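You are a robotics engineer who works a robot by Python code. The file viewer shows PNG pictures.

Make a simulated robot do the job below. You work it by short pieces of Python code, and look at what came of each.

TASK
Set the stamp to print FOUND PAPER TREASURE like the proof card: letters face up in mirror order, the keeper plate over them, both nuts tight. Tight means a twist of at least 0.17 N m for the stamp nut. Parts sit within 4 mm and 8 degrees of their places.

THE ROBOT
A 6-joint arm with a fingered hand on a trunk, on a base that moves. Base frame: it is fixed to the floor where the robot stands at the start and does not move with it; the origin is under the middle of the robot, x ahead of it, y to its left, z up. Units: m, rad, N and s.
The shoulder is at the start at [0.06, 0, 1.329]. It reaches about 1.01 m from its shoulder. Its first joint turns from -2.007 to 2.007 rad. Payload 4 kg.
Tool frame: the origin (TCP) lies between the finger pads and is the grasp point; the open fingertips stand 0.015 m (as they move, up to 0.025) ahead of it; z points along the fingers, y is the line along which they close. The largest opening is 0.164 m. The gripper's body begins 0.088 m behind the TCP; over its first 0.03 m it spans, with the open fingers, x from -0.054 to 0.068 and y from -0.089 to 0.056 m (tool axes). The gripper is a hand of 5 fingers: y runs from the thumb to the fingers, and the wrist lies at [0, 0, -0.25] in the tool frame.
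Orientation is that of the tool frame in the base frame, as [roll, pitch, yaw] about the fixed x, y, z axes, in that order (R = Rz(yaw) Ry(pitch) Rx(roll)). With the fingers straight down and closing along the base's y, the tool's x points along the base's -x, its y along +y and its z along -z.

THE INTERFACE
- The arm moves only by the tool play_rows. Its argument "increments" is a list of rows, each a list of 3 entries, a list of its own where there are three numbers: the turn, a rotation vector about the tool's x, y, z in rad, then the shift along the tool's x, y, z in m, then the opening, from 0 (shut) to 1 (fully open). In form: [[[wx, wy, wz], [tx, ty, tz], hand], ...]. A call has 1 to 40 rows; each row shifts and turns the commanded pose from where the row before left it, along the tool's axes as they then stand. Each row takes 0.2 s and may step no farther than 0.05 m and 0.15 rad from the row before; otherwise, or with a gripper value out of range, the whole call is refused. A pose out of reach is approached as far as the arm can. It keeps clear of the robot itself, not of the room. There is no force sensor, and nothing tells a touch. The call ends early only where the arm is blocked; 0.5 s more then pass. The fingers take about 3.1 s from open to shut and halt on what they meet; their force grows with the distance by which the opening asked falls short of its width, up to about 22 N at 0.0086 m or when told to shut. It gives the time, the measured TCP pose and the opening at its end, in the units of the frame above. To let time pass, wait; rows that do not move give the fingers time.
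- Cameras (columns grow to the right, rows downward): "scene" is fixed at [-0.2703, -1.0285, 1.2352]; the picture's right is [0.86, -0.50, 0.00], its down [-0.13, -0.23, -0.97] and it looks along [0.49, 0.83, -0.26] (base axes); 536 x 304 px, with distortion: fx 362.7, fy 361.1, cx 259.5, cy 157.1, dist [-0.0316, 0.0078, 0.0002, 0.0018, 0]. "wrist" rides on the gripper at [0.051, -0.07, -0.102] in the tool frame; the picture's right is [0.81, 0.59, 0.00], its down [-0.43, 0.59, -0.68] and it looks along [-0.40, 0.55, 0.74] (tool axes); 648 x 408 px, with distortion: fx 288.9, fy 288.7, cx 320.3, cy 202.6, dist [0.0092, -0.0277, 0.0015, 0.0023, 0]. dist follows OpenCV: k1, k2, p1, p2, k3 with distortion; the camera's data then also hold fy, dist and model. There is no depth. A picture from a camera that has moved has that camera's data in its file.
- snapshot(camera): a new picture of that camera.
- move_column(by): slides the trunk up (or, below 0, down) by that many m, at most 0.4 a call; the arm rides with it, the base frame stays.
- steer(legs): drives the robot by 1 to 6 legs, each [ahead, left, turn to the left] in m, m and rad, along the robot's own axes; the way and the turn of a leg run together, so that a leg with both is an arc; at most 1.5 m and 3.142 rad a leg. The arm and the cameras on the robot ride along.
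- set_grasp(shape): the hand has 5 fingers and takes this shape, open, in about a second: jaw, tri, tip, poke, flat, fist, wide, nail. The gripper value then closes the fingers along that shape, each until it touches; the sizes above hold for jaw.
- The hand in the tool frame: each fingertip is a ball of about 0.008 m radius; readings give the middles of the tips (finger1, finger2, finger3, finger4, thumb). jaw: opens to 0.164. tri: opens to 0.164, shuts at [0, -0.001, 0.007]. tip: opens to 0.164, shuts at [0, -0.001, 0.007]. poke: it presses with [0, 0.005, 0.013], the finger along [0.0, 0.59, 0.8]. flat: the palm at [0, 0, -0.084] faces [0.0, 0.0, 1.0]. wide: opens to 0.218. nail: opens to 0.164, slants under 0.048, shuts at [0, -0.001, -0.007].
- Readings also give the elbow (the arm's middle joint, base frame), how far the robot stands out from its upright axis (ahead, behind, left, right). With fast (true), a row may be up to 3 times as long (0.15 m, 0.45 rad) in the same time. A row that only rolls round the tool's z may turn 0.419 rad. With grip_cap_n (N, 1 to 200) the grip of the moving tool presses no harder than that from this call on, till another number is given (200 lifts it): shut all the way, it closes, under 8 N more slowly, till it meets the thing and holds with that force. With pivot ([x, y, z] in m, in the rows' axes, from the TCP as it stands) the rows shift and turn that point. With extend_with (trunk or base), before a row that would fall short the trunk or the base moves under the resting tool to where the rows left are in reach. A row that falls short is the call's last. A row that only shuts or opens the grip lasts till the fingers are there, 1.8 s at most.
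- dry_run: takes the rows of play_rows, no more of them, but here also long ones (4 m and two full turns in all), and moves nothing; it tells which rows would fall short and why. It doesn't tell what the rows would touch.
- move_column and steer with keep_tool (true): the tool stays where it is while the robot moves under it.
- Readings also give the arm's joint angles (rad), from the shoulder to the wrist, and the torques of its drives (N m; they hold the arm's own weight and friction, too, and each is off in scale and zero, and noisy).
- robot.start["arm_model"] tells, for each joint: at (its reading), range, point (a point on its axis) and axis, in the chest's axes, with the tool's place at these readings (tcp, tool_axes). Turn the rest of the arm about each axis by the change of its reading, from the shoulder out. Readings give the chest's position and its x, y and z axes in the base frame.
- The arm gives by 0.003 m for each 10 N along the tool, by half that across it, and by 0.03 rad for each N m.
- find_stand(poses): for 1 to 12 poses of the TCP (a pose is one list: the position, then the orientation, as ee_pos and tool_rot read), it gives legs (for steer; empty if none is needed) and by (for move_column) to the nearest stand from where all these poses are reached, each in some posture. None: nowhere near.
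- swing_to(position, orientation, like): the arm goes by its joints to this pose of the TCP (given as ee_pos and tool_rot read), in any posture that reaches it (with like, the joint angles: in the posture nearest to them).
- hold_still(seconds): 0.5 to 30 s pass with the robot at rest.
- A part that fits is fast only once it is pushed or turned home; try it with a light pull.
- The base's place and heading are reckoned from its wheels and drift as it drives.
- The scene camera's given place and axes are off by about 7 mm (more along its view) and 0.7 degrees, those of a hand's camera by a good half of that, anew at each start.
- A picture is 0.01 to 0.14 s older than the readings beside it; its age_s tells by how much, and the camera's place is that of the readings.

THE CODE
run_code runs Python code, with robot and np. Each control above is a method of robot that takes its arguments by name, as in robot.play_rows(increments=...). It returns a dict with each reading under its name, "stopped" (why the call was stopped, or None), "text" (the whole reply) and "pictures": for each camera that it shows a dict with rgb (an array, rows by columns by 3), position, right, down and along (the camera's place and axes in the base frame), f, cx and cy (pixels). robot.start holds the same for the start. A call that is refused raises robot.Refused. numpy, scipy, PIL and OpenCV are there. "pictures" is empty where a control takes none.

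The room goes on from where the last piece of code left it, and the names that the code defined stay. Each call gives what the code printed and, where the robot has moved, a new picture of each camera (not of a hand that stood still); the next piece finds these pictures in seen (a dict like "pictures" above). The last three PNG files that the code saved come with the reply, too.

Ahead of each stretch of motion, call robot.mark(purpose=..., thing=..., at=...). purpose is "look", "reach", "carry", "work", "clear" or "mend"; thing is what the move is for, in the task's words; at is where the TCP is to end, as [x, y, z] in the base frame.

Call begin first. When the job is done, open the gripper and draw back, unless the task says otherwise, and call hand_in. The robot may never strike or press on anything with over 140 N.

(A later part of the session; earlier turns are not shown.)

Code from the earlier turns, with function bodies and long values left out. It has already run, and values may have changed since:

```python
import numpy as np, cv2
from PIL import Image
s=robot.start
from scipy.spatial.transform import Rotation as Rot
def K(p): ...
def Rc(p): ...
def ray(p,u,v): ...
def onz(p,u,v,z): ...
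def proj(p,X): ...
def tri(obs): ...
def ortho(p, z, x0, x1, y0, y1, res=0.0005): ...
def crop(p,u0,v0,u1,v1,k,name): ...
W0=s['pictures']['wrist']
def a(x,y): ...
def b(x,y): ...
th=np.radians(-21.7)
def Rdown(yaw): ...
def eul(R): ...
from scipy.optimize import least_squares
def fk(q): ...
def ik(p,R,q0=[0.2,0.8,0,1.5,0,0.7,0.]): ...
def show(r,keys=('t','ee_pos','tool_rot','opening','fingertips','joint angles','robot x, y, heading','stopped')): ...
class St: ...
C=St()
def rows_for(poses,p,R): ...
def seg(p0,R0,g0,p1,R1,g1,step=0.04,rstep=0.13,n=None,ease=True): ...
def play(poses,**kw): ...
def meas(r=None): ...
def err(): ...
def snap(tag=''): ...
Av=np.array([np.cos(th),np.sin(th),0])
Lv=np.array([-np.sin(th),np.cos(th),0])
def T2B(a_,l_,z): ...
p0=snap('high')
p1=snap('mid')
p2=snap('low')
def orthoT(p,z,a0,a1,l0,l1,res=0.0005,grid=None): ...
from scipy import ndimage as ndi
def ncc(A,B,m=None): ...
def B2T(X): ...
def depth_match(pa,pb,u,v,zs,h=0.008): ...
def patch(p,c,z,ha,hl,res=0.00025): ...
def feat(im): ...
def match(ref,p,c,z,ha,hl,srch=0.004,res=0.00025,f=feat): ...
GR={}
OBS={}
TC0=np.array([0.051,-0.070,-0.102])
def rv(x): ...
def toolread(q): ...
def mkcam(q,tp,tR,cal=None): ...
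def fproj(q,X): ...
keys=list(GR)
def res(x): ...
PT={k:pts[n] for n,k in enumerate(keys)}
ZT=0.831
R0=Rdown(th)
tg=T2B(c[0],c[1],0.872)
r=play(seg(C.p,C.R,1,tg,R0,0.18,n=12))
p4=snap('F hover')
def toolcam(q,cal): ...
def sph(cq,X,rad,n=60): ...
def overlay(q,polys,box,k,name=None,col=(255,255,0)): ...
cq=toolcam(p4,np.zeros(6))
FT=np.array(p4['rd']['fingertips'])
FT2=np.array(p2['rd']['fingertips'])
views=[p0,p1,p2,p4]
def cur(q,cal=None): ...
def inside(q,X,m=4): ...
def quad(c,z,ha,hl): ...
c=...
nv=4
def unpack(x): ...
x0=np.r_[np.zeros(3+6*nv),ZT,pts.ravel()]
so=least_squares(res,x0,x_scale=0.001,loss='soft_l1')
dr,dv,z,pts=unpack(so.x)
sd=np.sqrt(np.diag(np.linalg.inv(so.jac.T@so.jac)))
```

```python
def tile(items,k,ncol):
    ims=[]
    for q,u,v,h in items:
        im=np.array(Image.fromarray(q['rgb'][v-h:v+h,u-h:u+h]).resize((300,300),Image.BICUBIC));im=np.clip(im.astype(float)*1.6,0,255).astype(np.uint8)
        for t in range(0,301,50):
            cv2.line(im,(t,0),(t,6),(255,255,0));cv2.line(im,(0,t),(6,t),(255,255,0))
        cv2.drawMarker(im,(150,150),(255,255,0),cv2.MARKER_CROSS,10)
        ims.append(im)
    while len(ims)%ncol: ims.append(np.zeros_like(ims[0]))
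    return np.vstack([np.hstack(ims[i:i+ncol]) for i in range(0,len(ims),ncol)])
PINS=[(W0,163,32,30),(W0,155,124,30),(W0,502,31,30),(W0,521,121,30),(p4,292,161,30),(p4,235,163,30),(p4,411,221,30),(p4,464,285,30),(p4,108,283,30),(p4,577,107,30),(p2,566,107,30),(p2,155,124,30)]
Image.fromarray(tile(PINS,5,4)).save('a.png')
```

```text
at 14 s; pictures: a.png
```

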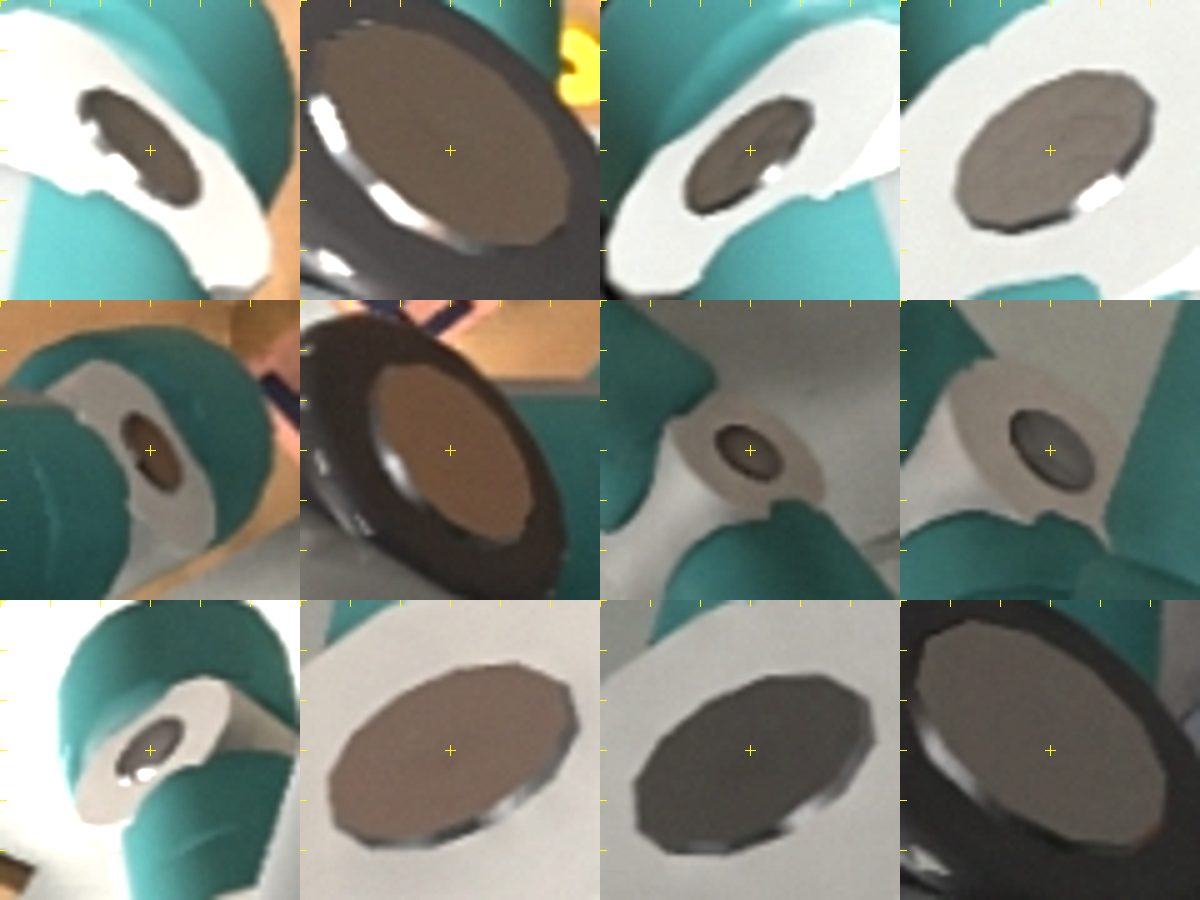

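```python
AZ={0:np.radians(-18),1:np.radians(54),2:np.radians(126),3:np.radians(198),4:np.radians(-90)}
def fframe(i):
    u=np.array([np.cos(AZ[i]),np.sin(AZ[i]),0]);n=np.array([-u[1],u[0],0])
    if n@TC0<0:n=-n
    return u,n
FT0=np.array(s['fingertips'])
pinobs=[(FT0,4,0,'D',160.9,30.9),(FT0,4,0,'T',153.1,120.5),(FT0,0,0,'D',501.1,31.5),(FT0,0,0,'P',520.9,120.3),(FT,4,1,'D',292.3,160.7),(FT,4,1,'T',235.9,162.7),(FT,1,1,'D',410.3,220.7),(FT,1,1,'P',464.3,284.5),(FT,3,2,'D',107.7,281.9),(FT,0,2,'P',577.1,107.1)]
def cv_(o,k,L): return [(o[0]+(x+.5)/k-.5,o[1]+(y+.5)/k-.5) for x,y in L]
cont=[(FT,2,1,cv_((290,170),5,[(110,222),(140,203),(178,198),(215,203),(248,222)])),(FT,1,1,cv_((290,170),5,[(330,105),(365,82),(405,73),(310,135),(301,175),(308,215)])),
 (FT,4,1,cv_((240,115),6,[(330,127),(380,140),(425,175),(452,220),(460,270),(447,330)])),(FT2,2,0,cv_((280,260),7,[(222,190),(260,157),(310,138),(360,153),(397,190)])),
 (FT,3,2,cv_((70,230),6,[(150,178),(200,143),(270,126),(340,138)])),(FT2,1,0,cv_((290,200),5,[(878,135),(910,100),(960,86)]))]
def resf(x,verbose=False):
    cal=x[:6];L3,L2,wD,wP,wT,dl,rl,rp=x[6:14];an=x[14:20].reshape(3,2);cq=toolcam(p4,cal);out=[]
    def dirn(i,a_): u,n=fframe(i);return u*np.sin(a_)+np.array([0,0,1.])*np.cos(a_)
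    def tipc(F,i):
        u,n=fframe(i);X=F[i].copy();return X-n*(n@X)
    for F,i,ps,ty,u_,v_ in pinobs:
        u,n=fframe(i);X=tipc(F,i)-L3*dirn(i,an[ps,0])
        if ty!='D': X=X-L2*dirn(i,an[ps,1])
        X=X+n*dict(D=wD,P=wP,T=wT)[ty];out+=list((fproj(cq,X)[0]-[u_,v_])/1.0)
    for F,i,ps,L in cont:
        u,n=fframe(i);X=tipc(F,i)-dl*dirn(i,an[ps,0]);M=(np.eye(3)-np.outer(n,n))/rp+np.outer(n,n)/rl
        for u_,v_ in L:
            o,d=ray(cq,u_,v_);o2=M@(o-X);d2=M@d;d2/=np.linalg.norm(d2);out.append((np.linalg.norm(np.cross(o2,d2))-1)*0.008/0.0005)
    u,n=fframe(2)
    for u_,v_,D in [(325.7,230,.148),(326.2,298,.125),(329.0,400,.11),(323.8,300,.185),(327.0,400,.14)]:
        o,d=ray(cq,u_,v_);out.append(n@(o+d*D)/0.0003)
    out+=list((cal[3:]-dr)/0.002)+list(cal[:3]/0.006)+[dl/0.003,(rp-0.008)/0.001]
    return np.array(out)
x0=np.r_[0,0,0,dr,0.02,0.03,0.008,0.009,0.011,0,0.0095,0.008,0.3,0.3,-0.6,-0.6,0.6,0.6]
sf=least_squares(resf,x0,x_scale=np.r_[np.ones(14)*1e-3,np.ones(6)*.05]);print(sf.cost,sf.fun.round(1))
sd=np.sqrt(np.diag(np.linalg.inv(sf.jac.T@sf.jac)));print(sf.x[:14]*1000,sd[:14]*1000,np.degrees(sf.x[14:]))
```

```text
65.76748422168114 [ 1.1 -2.5 -1.5 -2.9 -0.8  0.5 -1.8  2.1 -0.7 -2.6 -1.3  0.2 -3.1  6.
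  0.2  1.6 -0.3 -0.2 -0.2 -0.7 -0.2 -0.2 -0.7 -0.3 -0.   1.4  1.6  1.8
  0.9  0.2 -0.6  2.2  1.5  0.4 -0.4 -1.1 -1.4 -0.6 -1.1 -0.2 -0.5 -0.6
  0.6 -0.4 -0.9 -0.8 -0.4 -0.1 -0.5  0.3 -1.9 -2.  -1.6 -1.7 -1.4  0.9
  1.5 -0.1 -1.   0.5  0.8  1.7]
[-0.3539 -6.1314  3.001  -2.9529  7.7469  2.3892 23.4869 31.5167  8.9997
  7.8235  8.3284  2.3643 10.3301  9.6719] [0.2902 0.3435 0.6182 1.7955 1.5311 1.2542 0.6672 0.5538 0.3257 0.3852
 0.3628 0.5657 0.3616 0.4136] [ 10.4726  21.5185 -31.6469 -38.0225  41.6466  40.1029]
at 14 s; pictures: none, as the robot has not moved
```

```python
def pinpos(cal,i,u_,v_,w):
    cq=toolcam(p4,cal);o,d=ray(cq,u_,v_);u,n=fframe(i);X=o+d*(w-n@o)/(n@d);return np.array([X@u,X[2]])*1000
for cal in (sf.x[:6],np.r_[-0.0007,-0.0046,0.0031,dr],np.r_[-0.002,-0.003,0.005,dr]):
    print(cal*1000)
    for F,i,ps,ty,u_,v_ in pinobs:
        u,n=fframe(i);tp=np.array([F[i]@u,F[i][2]])*1000;X=pinpos(cal,i,u_,v_,dict(D=.0085,P=.0095,T=.0095)[ty]);d=X-tp
        print('  ',i,ps,ty,tp.round(1),X.round(1),'len',np.linalg.norm(d).round(1),'ang',np.degrees(np.arctan2(d[0],-d[1])).round(1))
S4=robot.snapshot(camera='scene')['pictures']['scene']
crop(S4,365,120,455,210,12,'a.png')
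```

```text
[-0.3539 -6.1314  3.001  -2.9529  7.7469  2.3892]
   4 0 D [90.   7.1] [ 85.5 -16.4] len 23.9 ang -10.8
   4 0 T [90.   7.1] [ 73.7 -47.2] len 56.7 ang -16.7
   0 0 D [89.1  6.9] [ 85.2 -15.4] len 22.7 ang -10.0
   0 0 P [89.1  6.9] [ 73.7 -47.2] len 56.2 ang -15.9
   4 1 D [22.4  7. ] [ 33.7 -13. ] len 23.0 ang 29.5
   4 1 T [22.4  7. ] [ 54.4 -39.1] len 56.1 ang 34.8
   1 1 D [21.6  6.3] [37.1 -8.7] len 21.6 ang 45.8
   1 1 P [21.6  6.3] [ 51.8 -39.1] len 54.5 ang 33.6
   3 2 D [116.7 -10.1] [101.6 -27.4] len 22.9 ang -41.2
   0 2 P [116.9  -9.7] [ 80.6 -53.1] len 56.6 ang -39.9
[-0.7    -4.6     3.1    -0.1184  6.0086 -0.6273]
   4 0 D [90.   7.1] [ 84.2 -17.3] len 25.0 ang -13.4
   4 0 T [90.   7.1] [ 72.4 -47.6] len 57.5 ang -17.8
   0 0 D [89.1  6.9] [ 84.2 -16.8] len 24.2 ang -11.8
   0 0 P [89.1  6.9] [ 72.9 -48.1] len 57.4 ang -16.4
   4 1 D [22.4  7. ] [ 32.9 -13.6] len 23.1 ang 27.1
   4 1 T [22.4  7. ] [ 53.3 -39.5] len 55.8 ang 33.6
   1 1 D [21.6  6.3] [37.  -9.4] len 21.9 ang 44.4
   1 1 P [21.6  6.3] [ 51.5 -39.3] len 54.6 ang 33.3
   3 2 D [116.7 -10.1] [ 99.3 -28.5] len 25.4 ang -43.4
   0 2 P [116.9  -9.7] [ 79.6 -54. ] len 57.9 ang -40.1
[-2.     -3.      5.     -0.1184  6.0086 -0.6273]
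   4 0 D [90.   7.1] [ 82.3 -17.9] len 26.2 ang -17.2
   4 0 T [90.   7.1] [ 70.9 -47.4] len 57.7 ang -19.4
   0 0 D [89.1  6.9] [ 82.1 -16.9] len 24.8 ang -16.4
   0 0 P [89.1  6.9] [ 71.1 -47.5] len 57.3 ang -18.3
   4 1 D [22.4  7. ] [ 32.6 -14.3] len 23.6 ang 25.6
   4 1 T [22.4  7. ] [ 52.4 -39.5] len 55.3 ang 32.8
   1 1 D [21.6  6.3] [35.7 -9.8] len 21.4 ang 41.2
   1 1 P [21.6  6.3] [ 49.9 -39. ] len 53.4 ang 32.0
   3 2 D [116.7 -10.1] [ 96.9 -28.4] len 26.9 ang -47.2
   0 2 P [116.9  -9.7] [ 77.7 -53.2] len 58.5 ang -42.0
at 14 s; pictures: a.png
```

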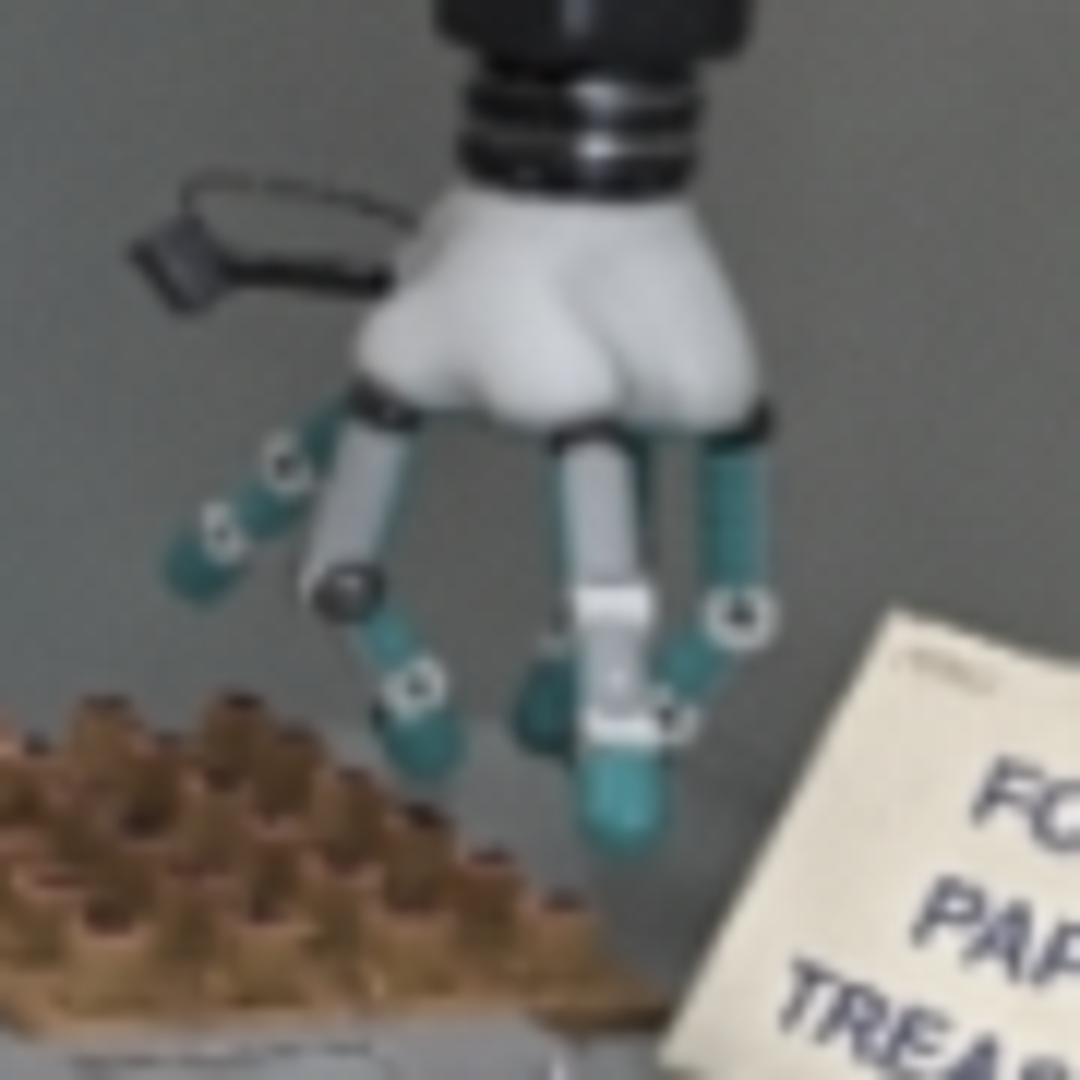

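```python
CAL=np.r_[-0.0005,-0.0055,0.003,-0.0005,0.0065,0.0]
def refined(vi):
    q=views[vi];tp,tR=toolread(q);return mkcam(q,tp+dv[vi,:3],rv(dv[vi,3:])@tR)
V=[refined(i) for i in range(4)]
PT={k:pts[n]+[-0.0055,-0.0005] for n,k in enumerate(keys)};ZT=z-0.003;print(ZT,PT[0,4])
def gridim(im,a1,l1,res,step=0.01):
    im=im.copy()
    for a_ in np.arange(np.floor(a1/step)*step,a1-im.shape[0]*res,-step):
        y=int(round((a1-a_)/res));cv2.line(im,(0,y),(12,y),(255,255,0));cv2.putText(im,'%.3f'%a_,(14,y+4),0,0.4,(255,255,0))
    for l_ in np.arange(np.floor(l1/step)*step,l1-im.shape[1]*res,-step):
        x=int(round((l1-l_)/res));cv2.line(im,(x,0),(x,12),(255,255,0));cv2.putText(im,'%.3f'%l_,(x-18,24),0,0.4,(255,255,0))
    return im
def oshow(q,z,a0,a1,l0,l1,res,name=None,gain=1.3,step=0.01):
    im=gridim(np.clip(orthoT(q,z,a0,a1,l0,l1,res)*gain,0,255).astype(np.uint8),a1,l1,res,step)
    if name: Image.fromarray(im).save(name)
    return im
oshow(V[3],ZT,0.69,0.78,-0.03,0.085,0.0001,'a.png')
oshow(V[3],ZT-0.0235,0.69,0.78,-0.03,0.085,0.0001,'b.png')
crop(p4,240,0,480,120,6,'c.png')
```

```text
0.8286937765904018 [ 0.7562 -0.008 ]
at 14 s; pictures: a.png, b.png, c.png
```

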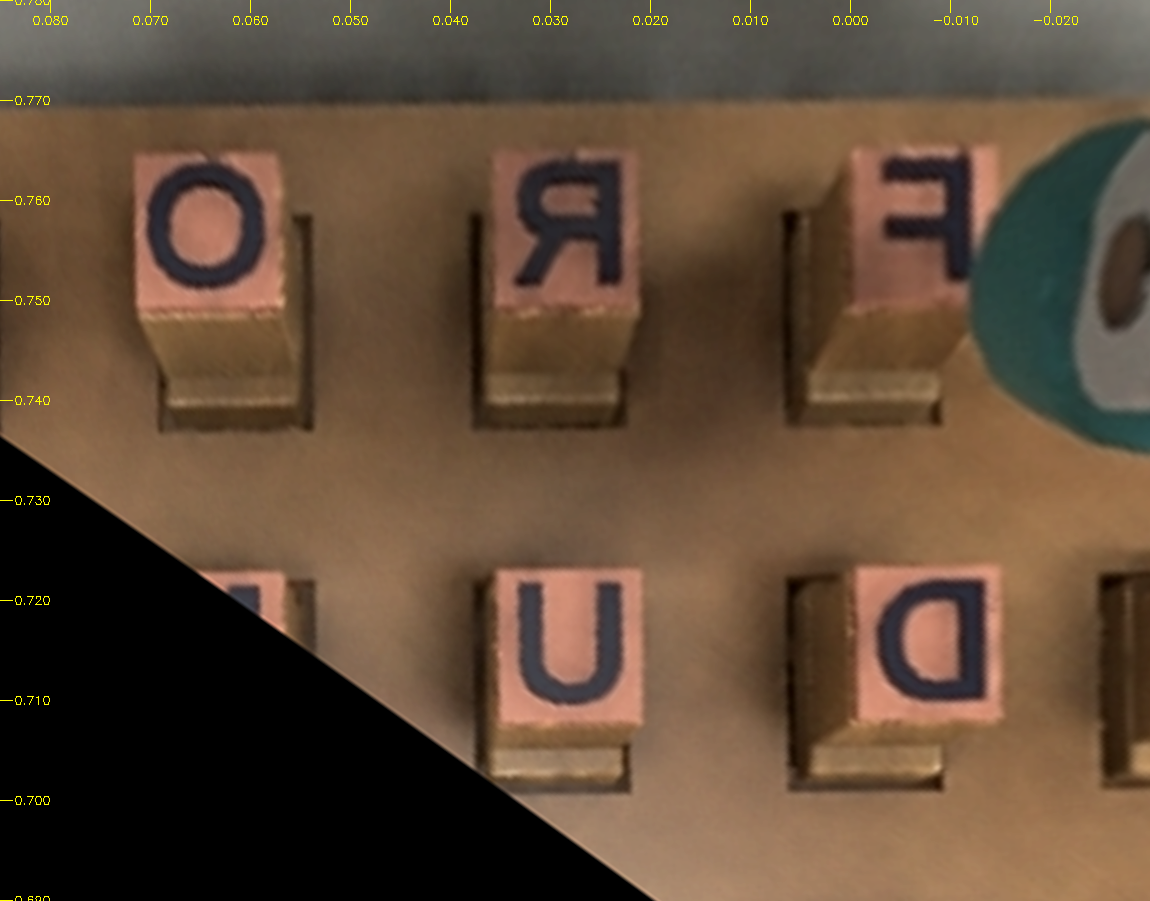

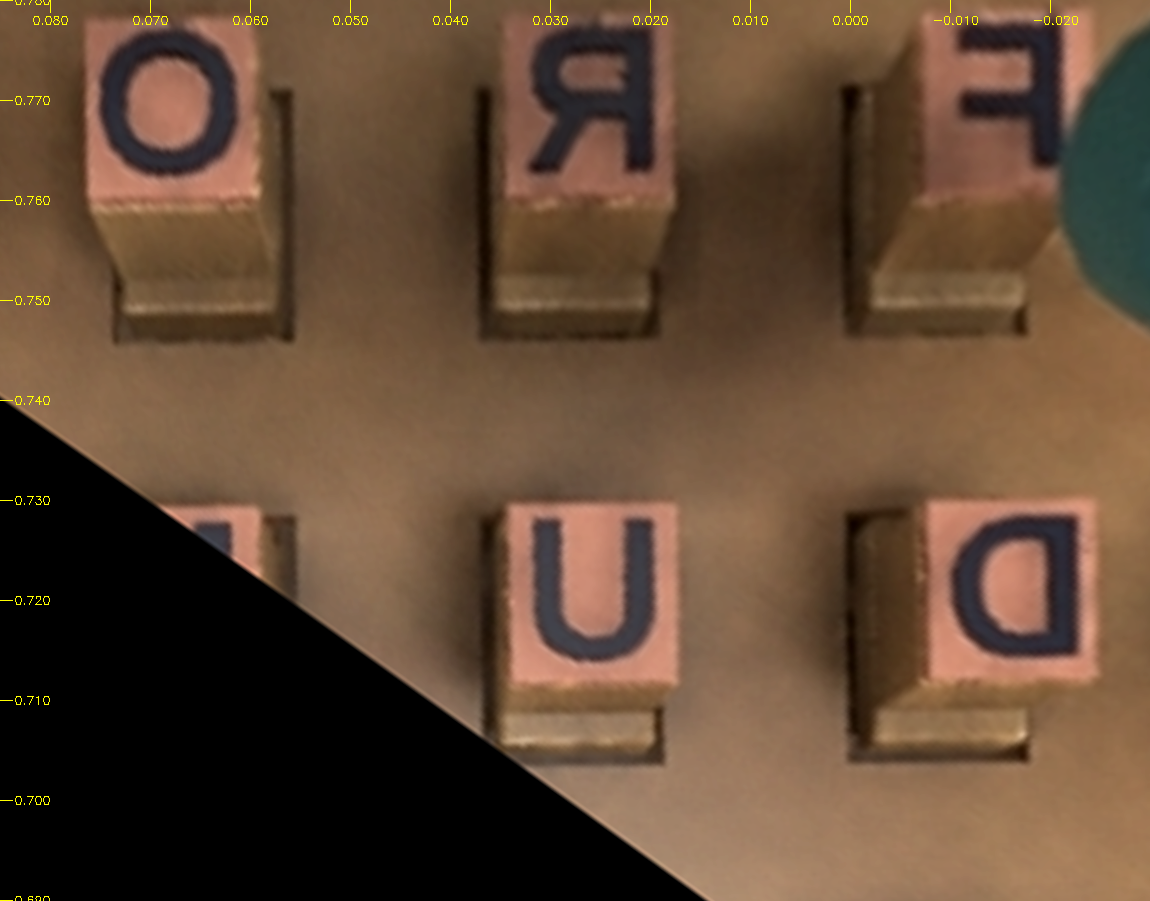

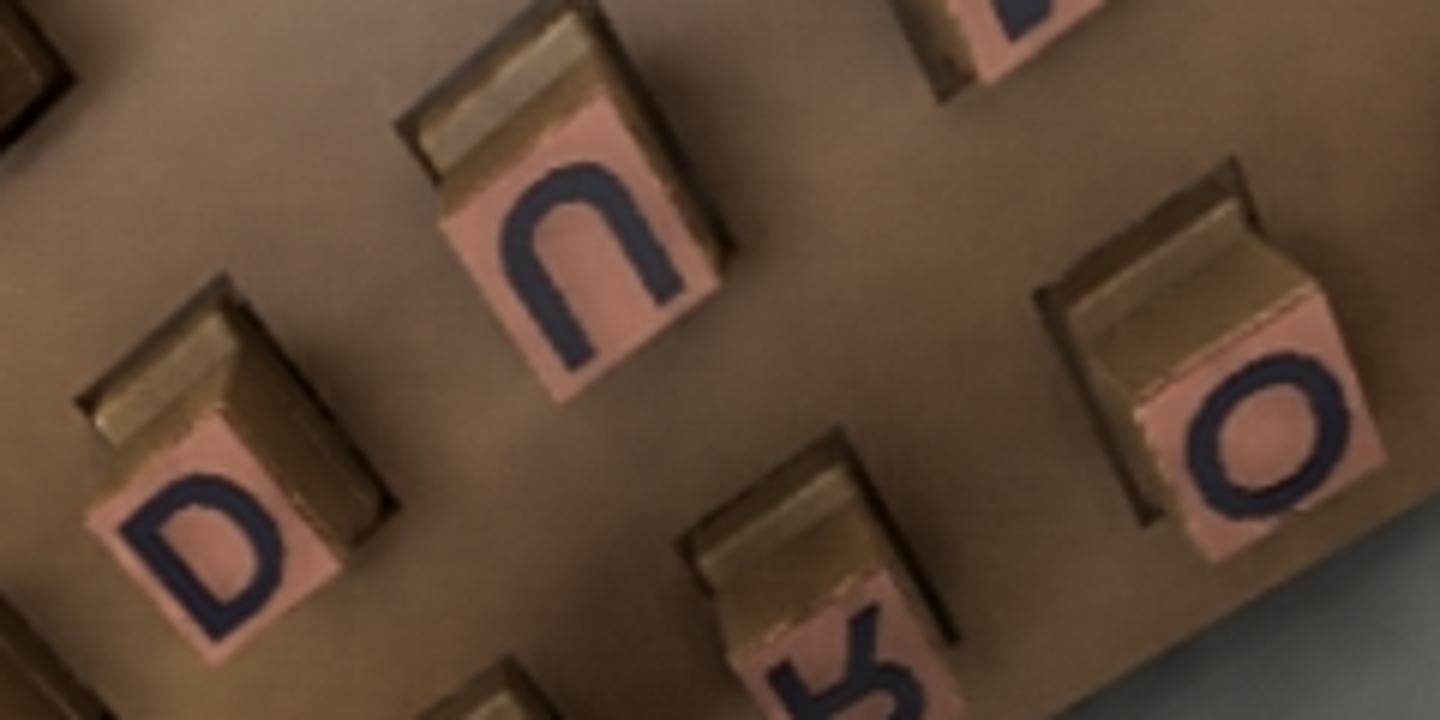

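```python
tgt=T2B(0.7573+0.0014,-0.0075,ZT+0.003)
print(B2T(V[3]['tp']),B2T(C.p))
cmd=C.p+(tgt-V[3]['tp'])
robot.mark(purpose='reach',thing='letter F',at=[float(x) for x in tgt])
r=play(seg(C.p,C.R,C.g,cmd,R0,0.155,n=4));show(r);print(err())
p5=snap('F around')
crop(p5,220,80,440,300,5,'a.png')
```

```text
[ 0.7591 -0.0086  0.8706] [ 0.7605 -0.0089  0.872 ]
t 15.2
ee_pos [0.7024, -0.2881, 0.8329]
tool_rot [-3.139, 0.004, 1.194]
opening 0.0243
fingertips [[0.1121, -0.0374, -0.0109], [0.0119, 0.0176, 0.0067], [-0.0124, 0.0172, 0.0076], [-0.1121, -0.0369, -0.0116], [-0.0004, -0.0205, 0.0072]]
joint angles [0.384, 0.915, 0.0, 1.349, -0.003, 0.878, -0.005]
robot x, y, heading [0.045, -0.0503, -0.006]
stopped None
('pos err mm', array([-1. ,  0.1, -0.2]), 'rot err mrad', array([-2.8,  3.9,  1.9]))
at 15 s; pictures: scene, wrist, a.png
```

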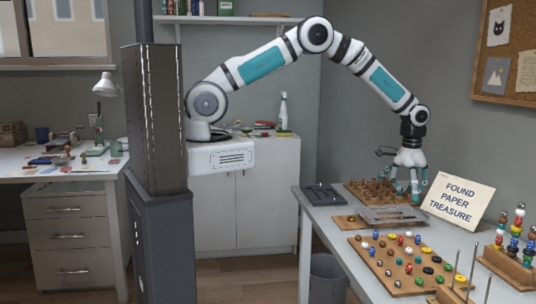

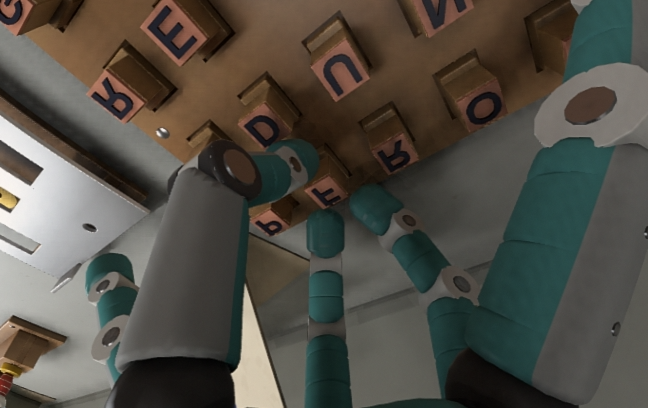

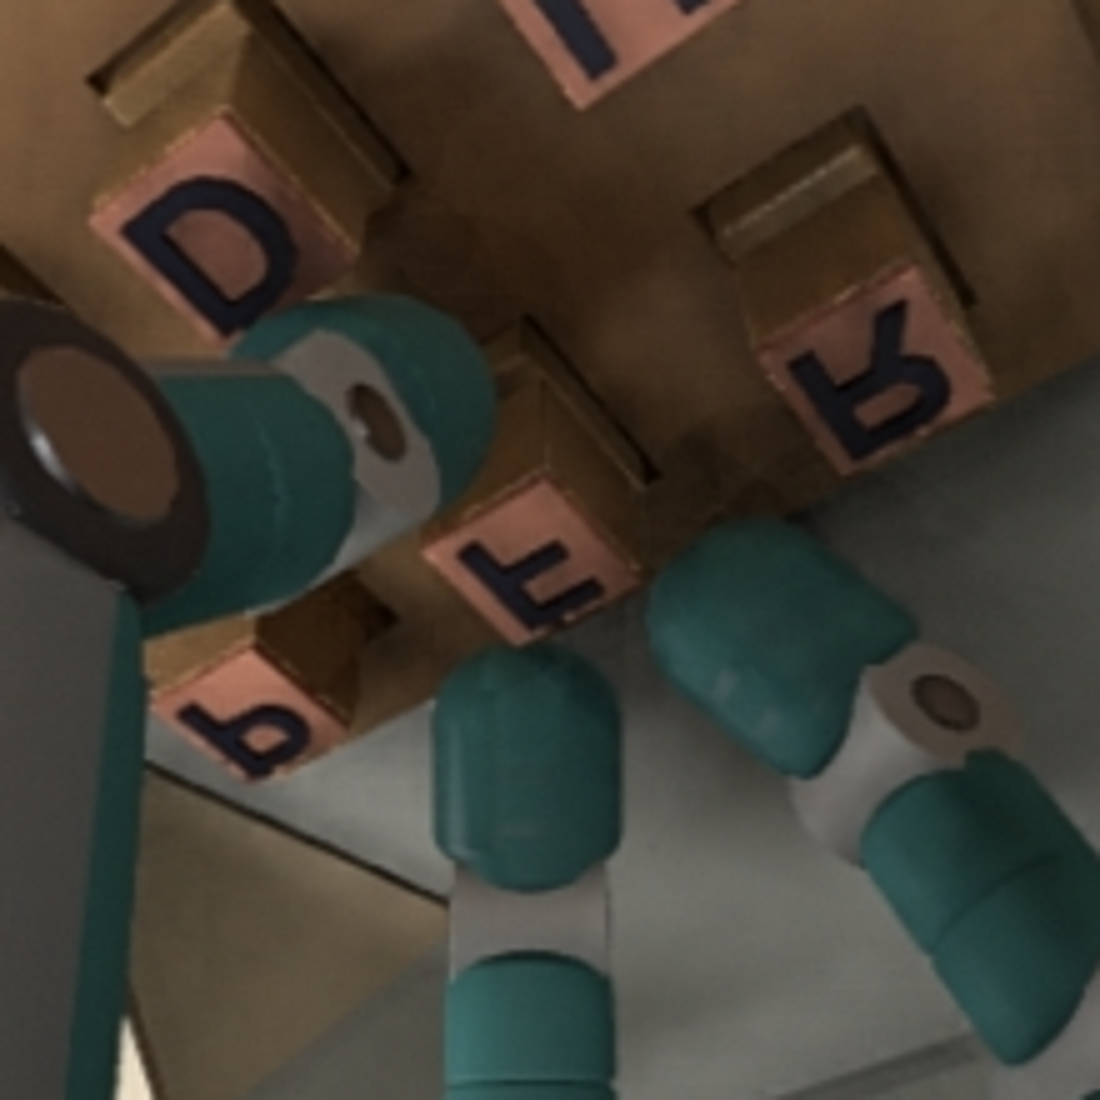

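```python
def handmask(q):
    im=cv2.GaussianBlur(q['rgb'].astype(np.float32),(0,0),1.0);r_,g_,b_=im[...,0],im[...,1],im[...,2]
    m=((g_>1.25*r_+3)&(b_>1.2*r_+2)).astype(np.uint8)
    return cv2.dilate(m,np.ones((5,5),np.uint8))>0
def samp(img,uv): return ndi.map_coordinates(img,[uv[...,1],uv[...,0]],order=1,mode='nearest')
def chan(q,kind):
    key='_'+kind
    if key not in q:
        im=q['rgb'].astype(np.float32)
        if kind=='pink': c=np.log(im[...,2]+8)*0.6+np.log(im[...,0]+8)*0.4
        elif kind=='lum': c=np.log(im.mean(2)+12)
        elif kind=='mask': q[key]=handmask(q).astype(np.float32);return q[key]
        q[key]=cv2.GaussianBlur(c,(0,0),0.6)
    return q[key]
def find_edges(cq,X,D,kind,sign,srch,thr=0.03):
    # X points, D directions; normal = image-left-of-direction; returns uv, n, ok
    uv=fproj(cq,X);t=fproj(cq,X+D*1e-4)-uv;t/=np.linalg.norm(t,axis=1)[:,None];n=np.c_[-t[:,1],t[:,0]]
    ss=np.arange(-srch-1,srch+1.01,0.25);img=chan(cq,kind)
    pr=sum(samp(img,uv[:,None,:]+ss[None,:,None]*n[:,None,:]+k*t[:,None,:]) for k in(-1,0,1))/3
    g=(pr[:,4:]-pr[:,:-4]);s2=ss[2:-2];sign=np.broadcast_to(sign,(len(X),))[:,None]
    g=np.where(sign==0,np.abs(g),g*sign);gw=g*np.exp(-0.5*(s2/(srch*1.2))**2)
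    i=np.clip(gw.argmax(1),1,len(s2)-2);ar=np.arange(len(X))
    # centroid of the peak
    w=np.clip(g-0.5*g[ar,i][:,None],0,None)*(np.abs(s2[None,:]-s2[i][:,None])<=1.5);off=(w*s2).sum(1)/(w.sum(1)+1e-9)
    e=uv+off[:,None]*n
    ok=(g[ar,i]>thr)&(np.abs(off)<srch)&(e[:,0]>3)&(e[:,0]<644)&(e[:,1]>3)&(e[:,1]<404)&(samp(chan(cq,'mask'),e)<0.1)
    return e,n,ok,g[ar,i]
def rectpts(ha,hl,step=0.002,margin=0.0015,sides='FRNL'):
    # local (a,l,0) points, direction clockwise from above
    Pn=[];Dn=[];Sn=[]
    for sd_,(p_,d_,L_) in dict(F=((ha,hl),(0,-1),2*hl),R=((ha,-hl),(-1,0),2*ha),N=((-ha,-hl),(0,1),2*hl),L=((-ha,hl),(1,0),2*ha)).items():
        if sd_ not in sides: continue
        for t in np.linspace(margin,L_-margin,max(2,int((L_-2*margin)/step)+1)):
            Pn.append([p_[0]+d_[0]*t,p_[1]+d_[1]*t,0]);Dn.append([d_[0],d_[1],0]);Sn.append(sd_)
    return np.array(Pn),np.array(Dn,float),np.array(Sn)
MT=np.array([Av,Lv,[0,0,1.]]).T  # table->base
def letter_edges(cq,c,z,srch=3,ha=0.0078,hl=0.0073):
    Pn,Dn,Sn=rectpts(ha,hl);X=(Pn+[c[0],c[1],z])@MT.T
    e,n,ok,g=find_edges(cq,X,Dn@MT.T,'pink',1,srch);return Pn,e,n,ok,Sn
c5=cur(p5)
polys=[fproj(c5,quad(PT[k]+[0.001,0.0005],ZT,0.0078,0.0073)) for k in keys if inside(c5,quad(PT[k],ZT,0.008,0.0075))]
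im=overlay(c5,polys,(60,0,520,260),3)
for k in keys:
    if inside(c5,quad(PT[k],ZT,0.008,0.0075)):
        Pn,e,n,ok,Sn=letter_edges(c5,PT[k]+[0.001,0.0005],ZT)
        for p_ in e[ok]: cv2.circle(im,tuple(((p_-[60,0]+.5)*3-.5).round().astype(int).tolist()),1,(0,255,0),-1)
Image.fromarray(im).save('a.png')
```

```text
at 15 s; pictures: a.png
```

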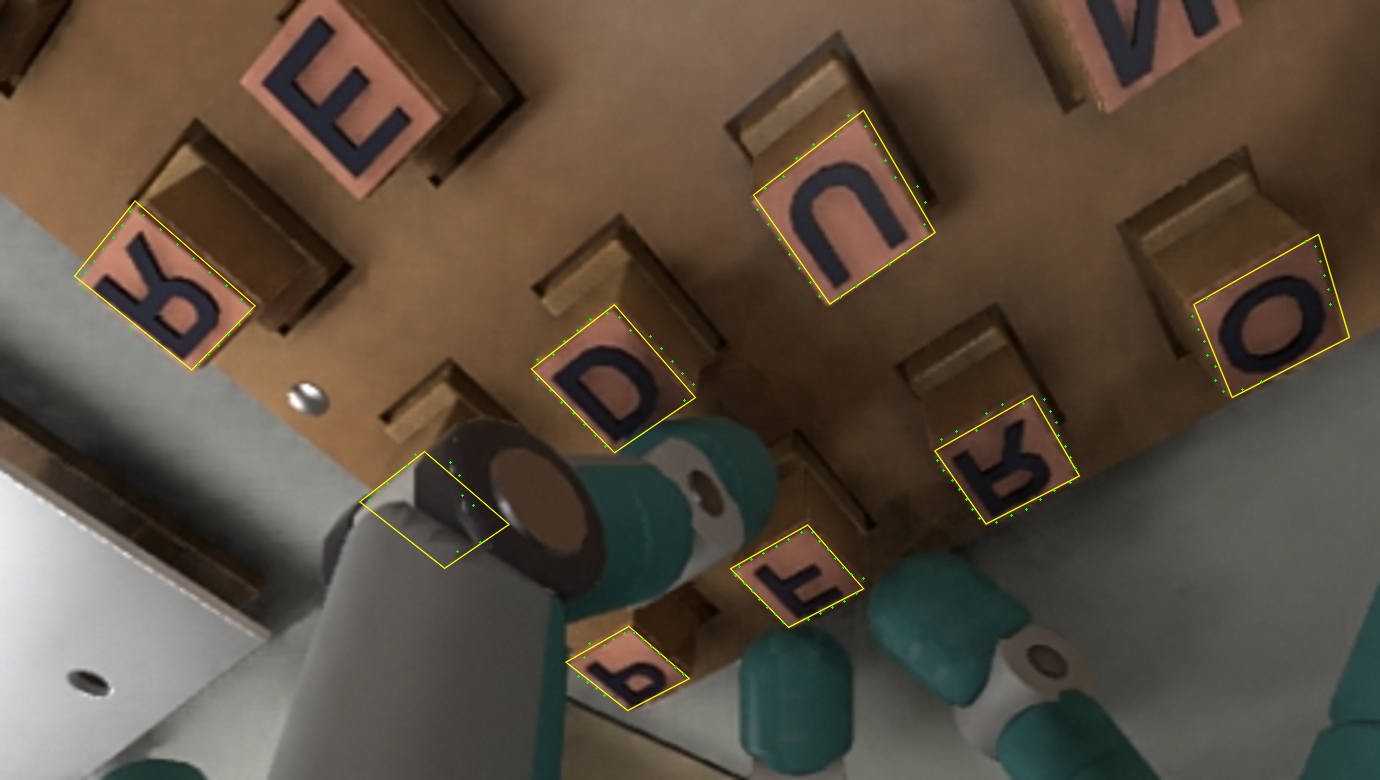

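```python
X=T2B(0.7573,-0.0075,ZT);print(c5['tR'].T@(X-c5['tp']),B2T(c5['tp']))
FT5=np.array(p5['rd']['fingertips']);cq=toolcam(p5,CAL)
overlay(p5,[sph(cq,X,0.008) for X in FT5[[1,2,4]]]+[fproj(cq,np.array([[i*0.0073,-0.0014+j*0.0078,0.003] for i,j in((1,1),(1,-1),(-1,-1),(-1,1),(1,1))]))],(255,125,415,265),7,'a.png')
```

```text
[ 0.001  -0.0016  0.0045] [ 0.7589 -0.0085  0.8332]
at 15 s; pictures: a.png
```

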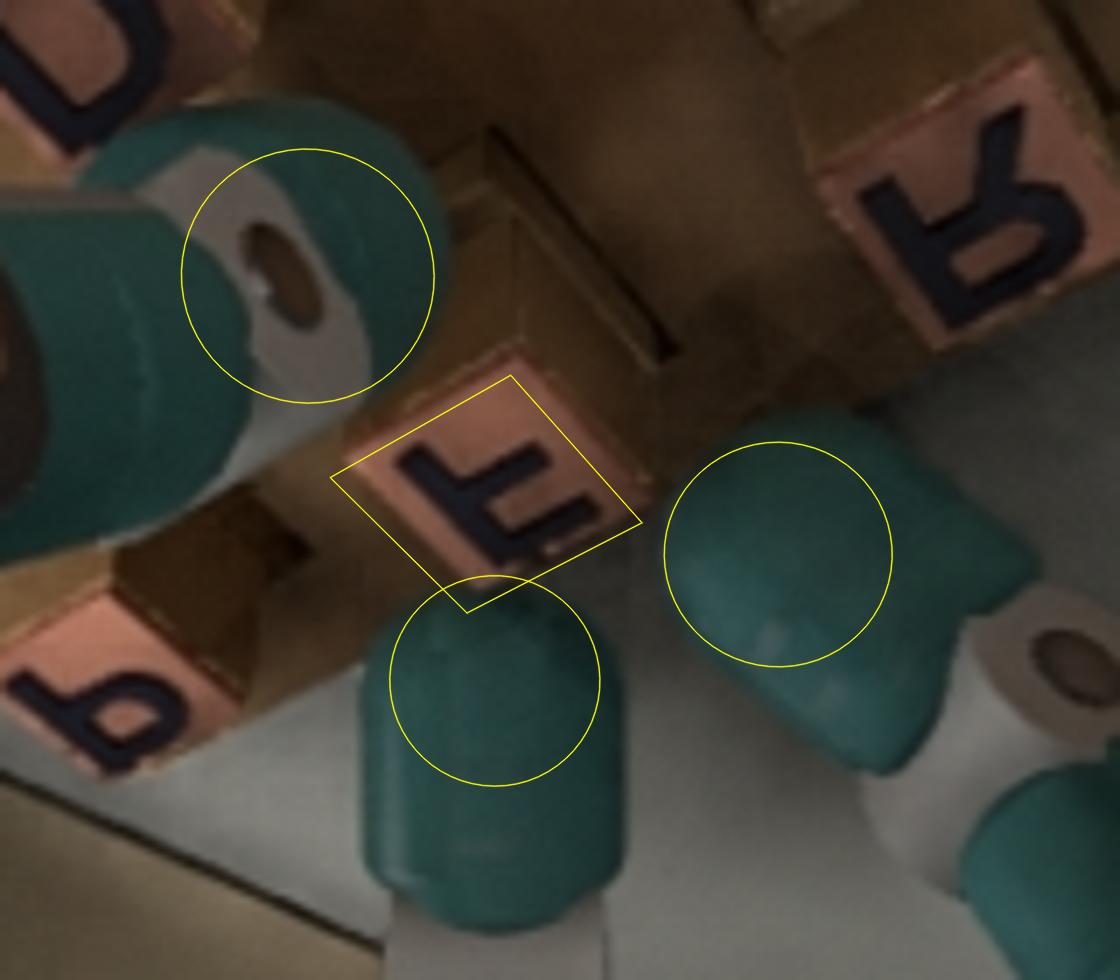

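```python
cmd=C.p+T2B(0,0.0007,-0.002)
r=play([(cmd,R0,C.g),(cmd,R0,0.0)],grip_cap_n=6);show(r);print(err())
p6=snap('F closed');print(p6['rd'])
crop(p6,255,125,415,265,7,'a.png')
```

```text
t 16.7
ee_pos [0.7019, -0.2882, 0.8329]
tool_rot [-3.139, 0.002, 1.194]
opening 0.0139
fingertips [[0.1055, -0.0352, -0.0051], [0.0079, 0.0116, 0.0066], [-0.009, 0.0122, 0.0071], [-0.1051, -0.034, -0.0042], [-0.0004, -0.0151, 0.0055]]
joint angles [0.384, 0.918, 0.0, 1.349, -0.002, 0.876, -0.007]
robot x, y, heading [0.045, -0.0503, -0.006]
stopped None
('pos err mm', array([-1.7, -0.7,  1.8]), 'rot err mrad', array([-0.9,  3.1,  1.9]))
{'ee_pos': [0.7019, -0.2882, 0.8329], 'tool_rot': [-3.139, 0.002, 1.194], 'opening': 0.0139, 'fingertips': [[0.1055, -0.0352, -0.0051], [0.0079, 0.0116, 0.0066], [-0.009, 0.0122, 0.0071], [-0.1051, -0.034, -0.0042], [-0.0004, -0.0151, 0.0055]], 'joint angles': [0.384, 0.918, 0.0, 1.349, -0.002, 0.876, -0.007]}
at 17 s; pictures: scene, wrist, a.png
```

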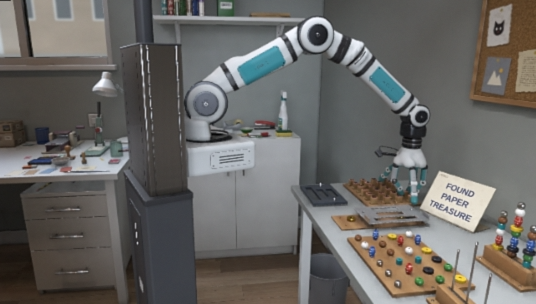

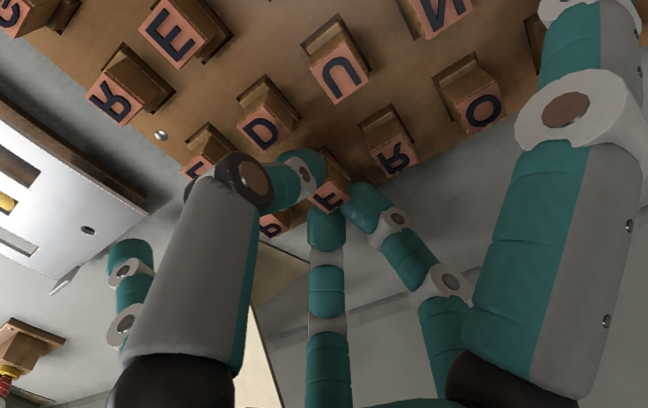

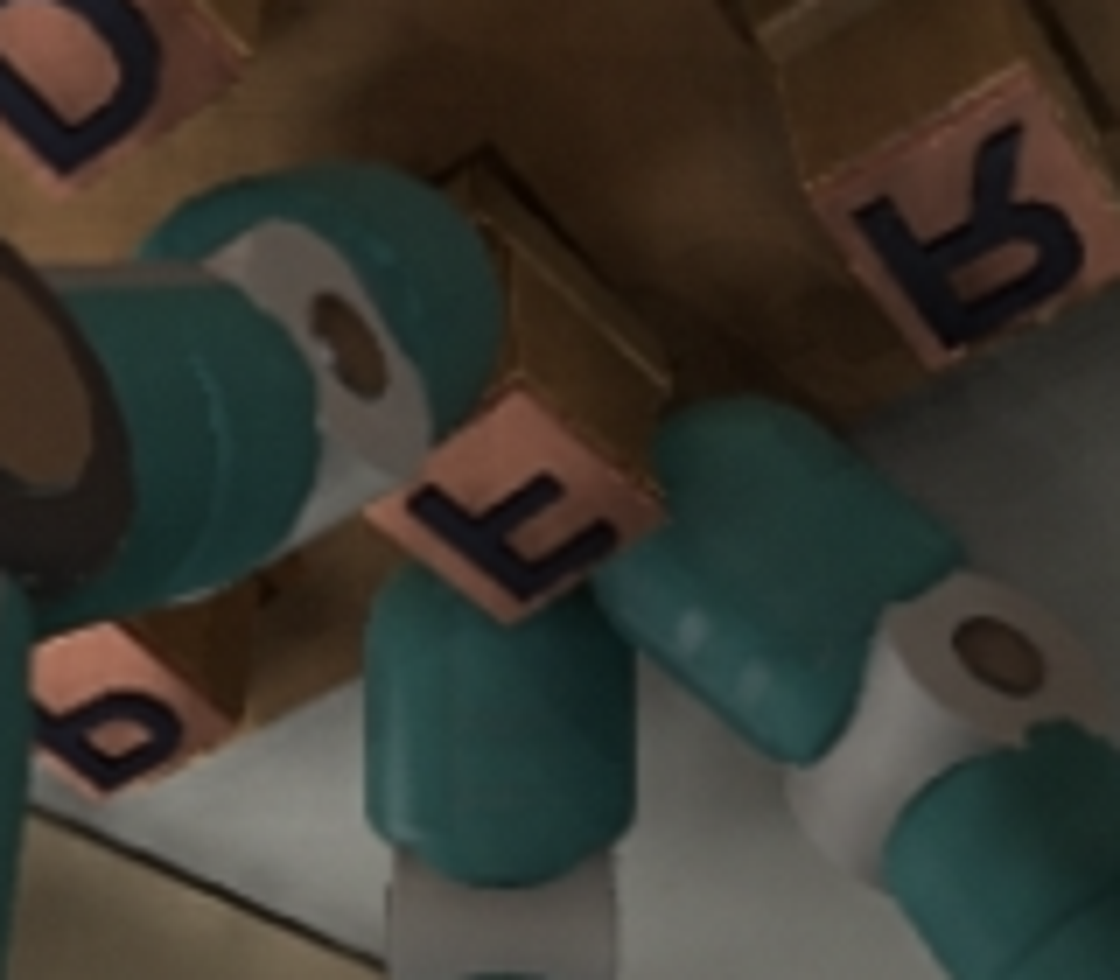

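```python
def smooth_path(wps,R_list,g_list,step=0.035,rad=0.015,n=None):
    # polyline with rounded corners, eased speed
    pts_=[wps[0]]
    for i in range(1,len(wps)-1):
        a_,b_,c_=wps[i-1],wps[i],wps[i+1];r1=min(rad,0.45*np.linalg.norm(b_-a_));r2=min(rad*3,0.45*np.linalg.norm(c_-b_))
        if i==len(wps)-2 and i>1: r1=min(rad*3,0.45*np.linalg.norm(b_-a_));r2=min(rad,0.45*np.linalg.norm(c_-b_))
        s_=b_+(a_-b_)/np.linalg.norm(a_-b_)*r1;e_=b_+(c_-b_)/np.linalg.norm(c_-b_)*r2
        for t in np.linspace(0,1,12): pts_.append((1-t)**2*s_+2*t*(1-t)*b_+t*t*e_)
    pts_.append(wps[-1]);pts_=np.array(pts_);S=np.r_[0,np.cumsum(np.linalg.norm(np.diff(pts_,axis=0),axis=1))];L=S[-1]
    Ra,Rb=R_list;rvv=Rot.from_matrix(Ra.T@Rb).as_rotvec()
    if n is None: n=int(np.ceil(max(L/step,np.linalg.norm(rvv)/0.11)*1.3))+1
    t=np.arange(1,n+1)/n;t=0.25*t+0.75*(0.5-0.5*np.cos(np.pi*t))
    return [(np.array([np.interp(u*L,S,pts_[:,k]) for k in range(3)]),Ra@rv(rvv*u),g_list[0]+(g_list[1]-g_list[0])*u) for u in t]
# rough stamp place with corrected camera
for vi in (0,1,2): oshow(V[vi],0.809,0.425,0.565,-0.02,0.16,0.0002,'abc'[vi]+'.png')
```

```text
at 17 s; pictures: a.png, b.png, c.png
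```

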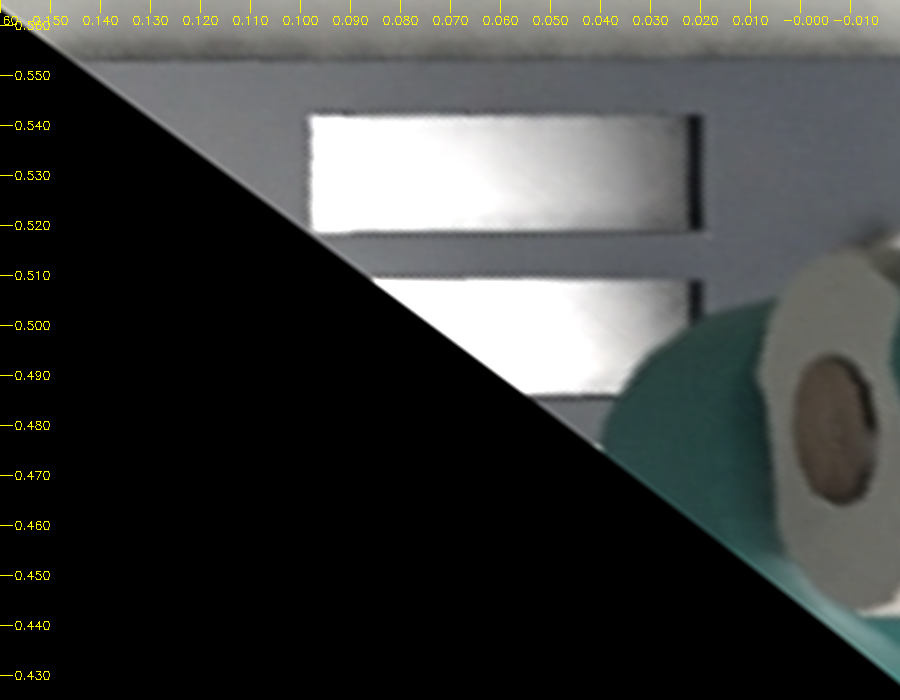

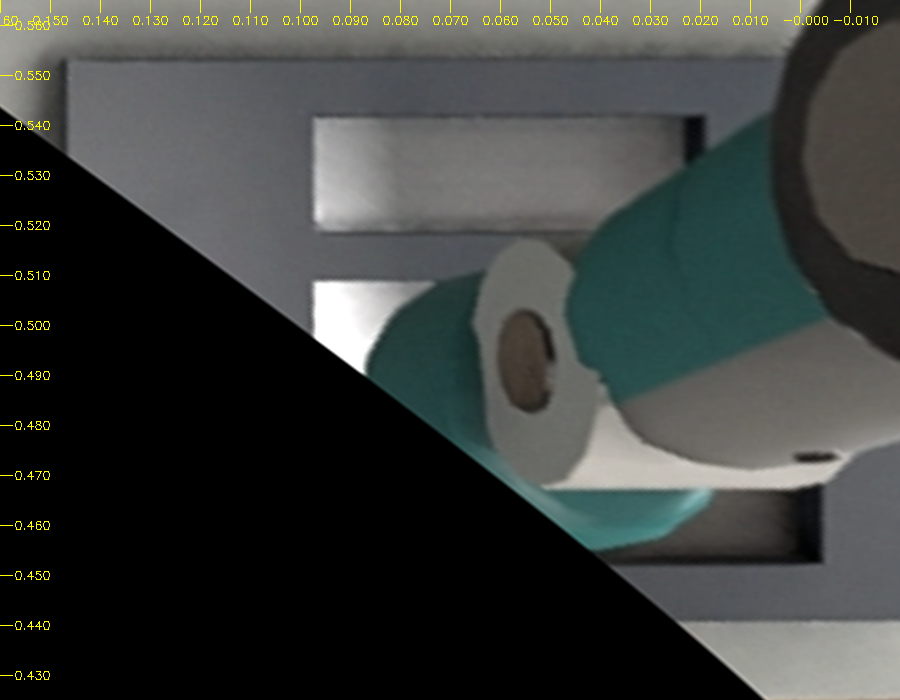

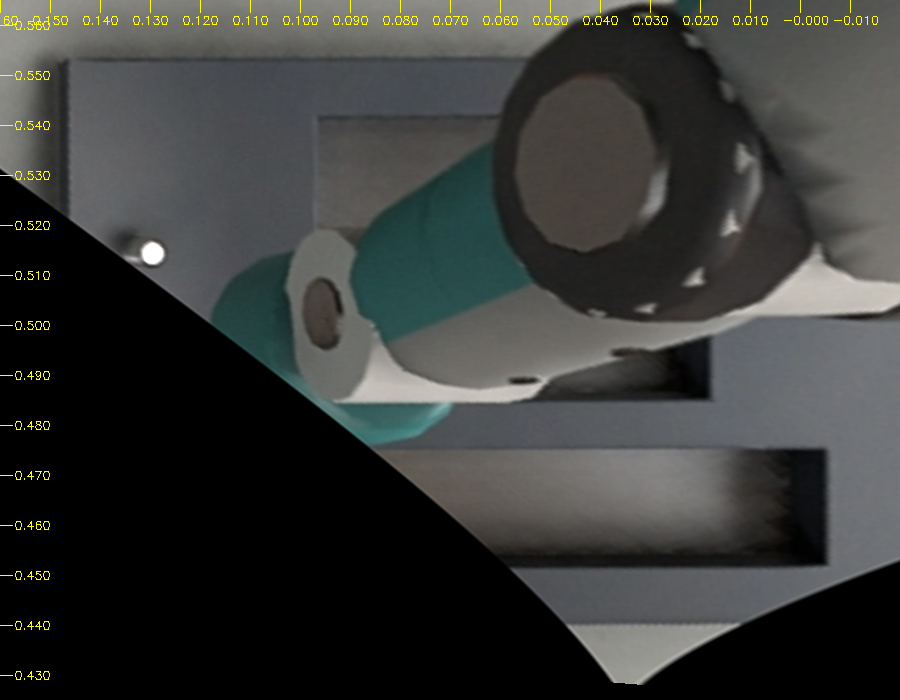

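```python
up=C.p+[0,0,0.042];hv=T2B(0.5303+0.0015,0.0198+0.0085,0.850)
robot.mark(purpose='carry',thing='letter F',at=[float(hv[0]),float(hv[1]),0.833])
r=play([(C.p+[0,0,0.004],R0,0),(C.p+[0,0,0.012],R0,0)]+smooth_path([C.p+[0,0,0.012],up,np.r_[hv[:2],up[2]],hv],(R0,R0),(0,0),rad=0.012));show(r);print(err())
p7=snap('F over slot');print(p7['rd'])
crop(p7,255,105,415,245,7,'a.png')
```

```text
t 20.1
ee_pos [0.5036, -0.1713, 0.8505]
tool_rot [-3.141, 0.004, 1.194]
opening 0.0119
fingertips [[0.0895, -0.029, 0.0047], [0.0095, 0.0119, 0.0072], [-0.007, 0.0106, 0.0064], [-0.0888, -0.0286, 0.0057], [-0.0002, -0.0131, 0.0064]]
joint angles [0.302, 0.426, 0.0, 2.204, -0.005, 0.513, 0.08]
robot x, y, heading [0.045, -0.0503, -0.006]
stopped None
('pos err mm', array([-1. , -1. ,  0.5]), 'rot err mrad', array([-3.5,  2. ,  1.9]))
{'ee_pos': [0.5036, -0.1713, 0.8505], 'tool_rot': [-3.141, 0.004, 1.194], 'opening': 0.0119, 'fingertips': [[0.0895, -0.029, 0.0047], [0.0095, 0.0119, 0.0072], [-0.007, 0.0106, 0.0064], [-0.0888, -0.0286, 0.0057], [-0.0002, -0.0131, 0.0064]], 'joint angles': [0.302, 0.426, 0.0, 2.204, -0.005, 0.513, 0.08]}
at 20 s; pictures: scene, wrist, a.png
```

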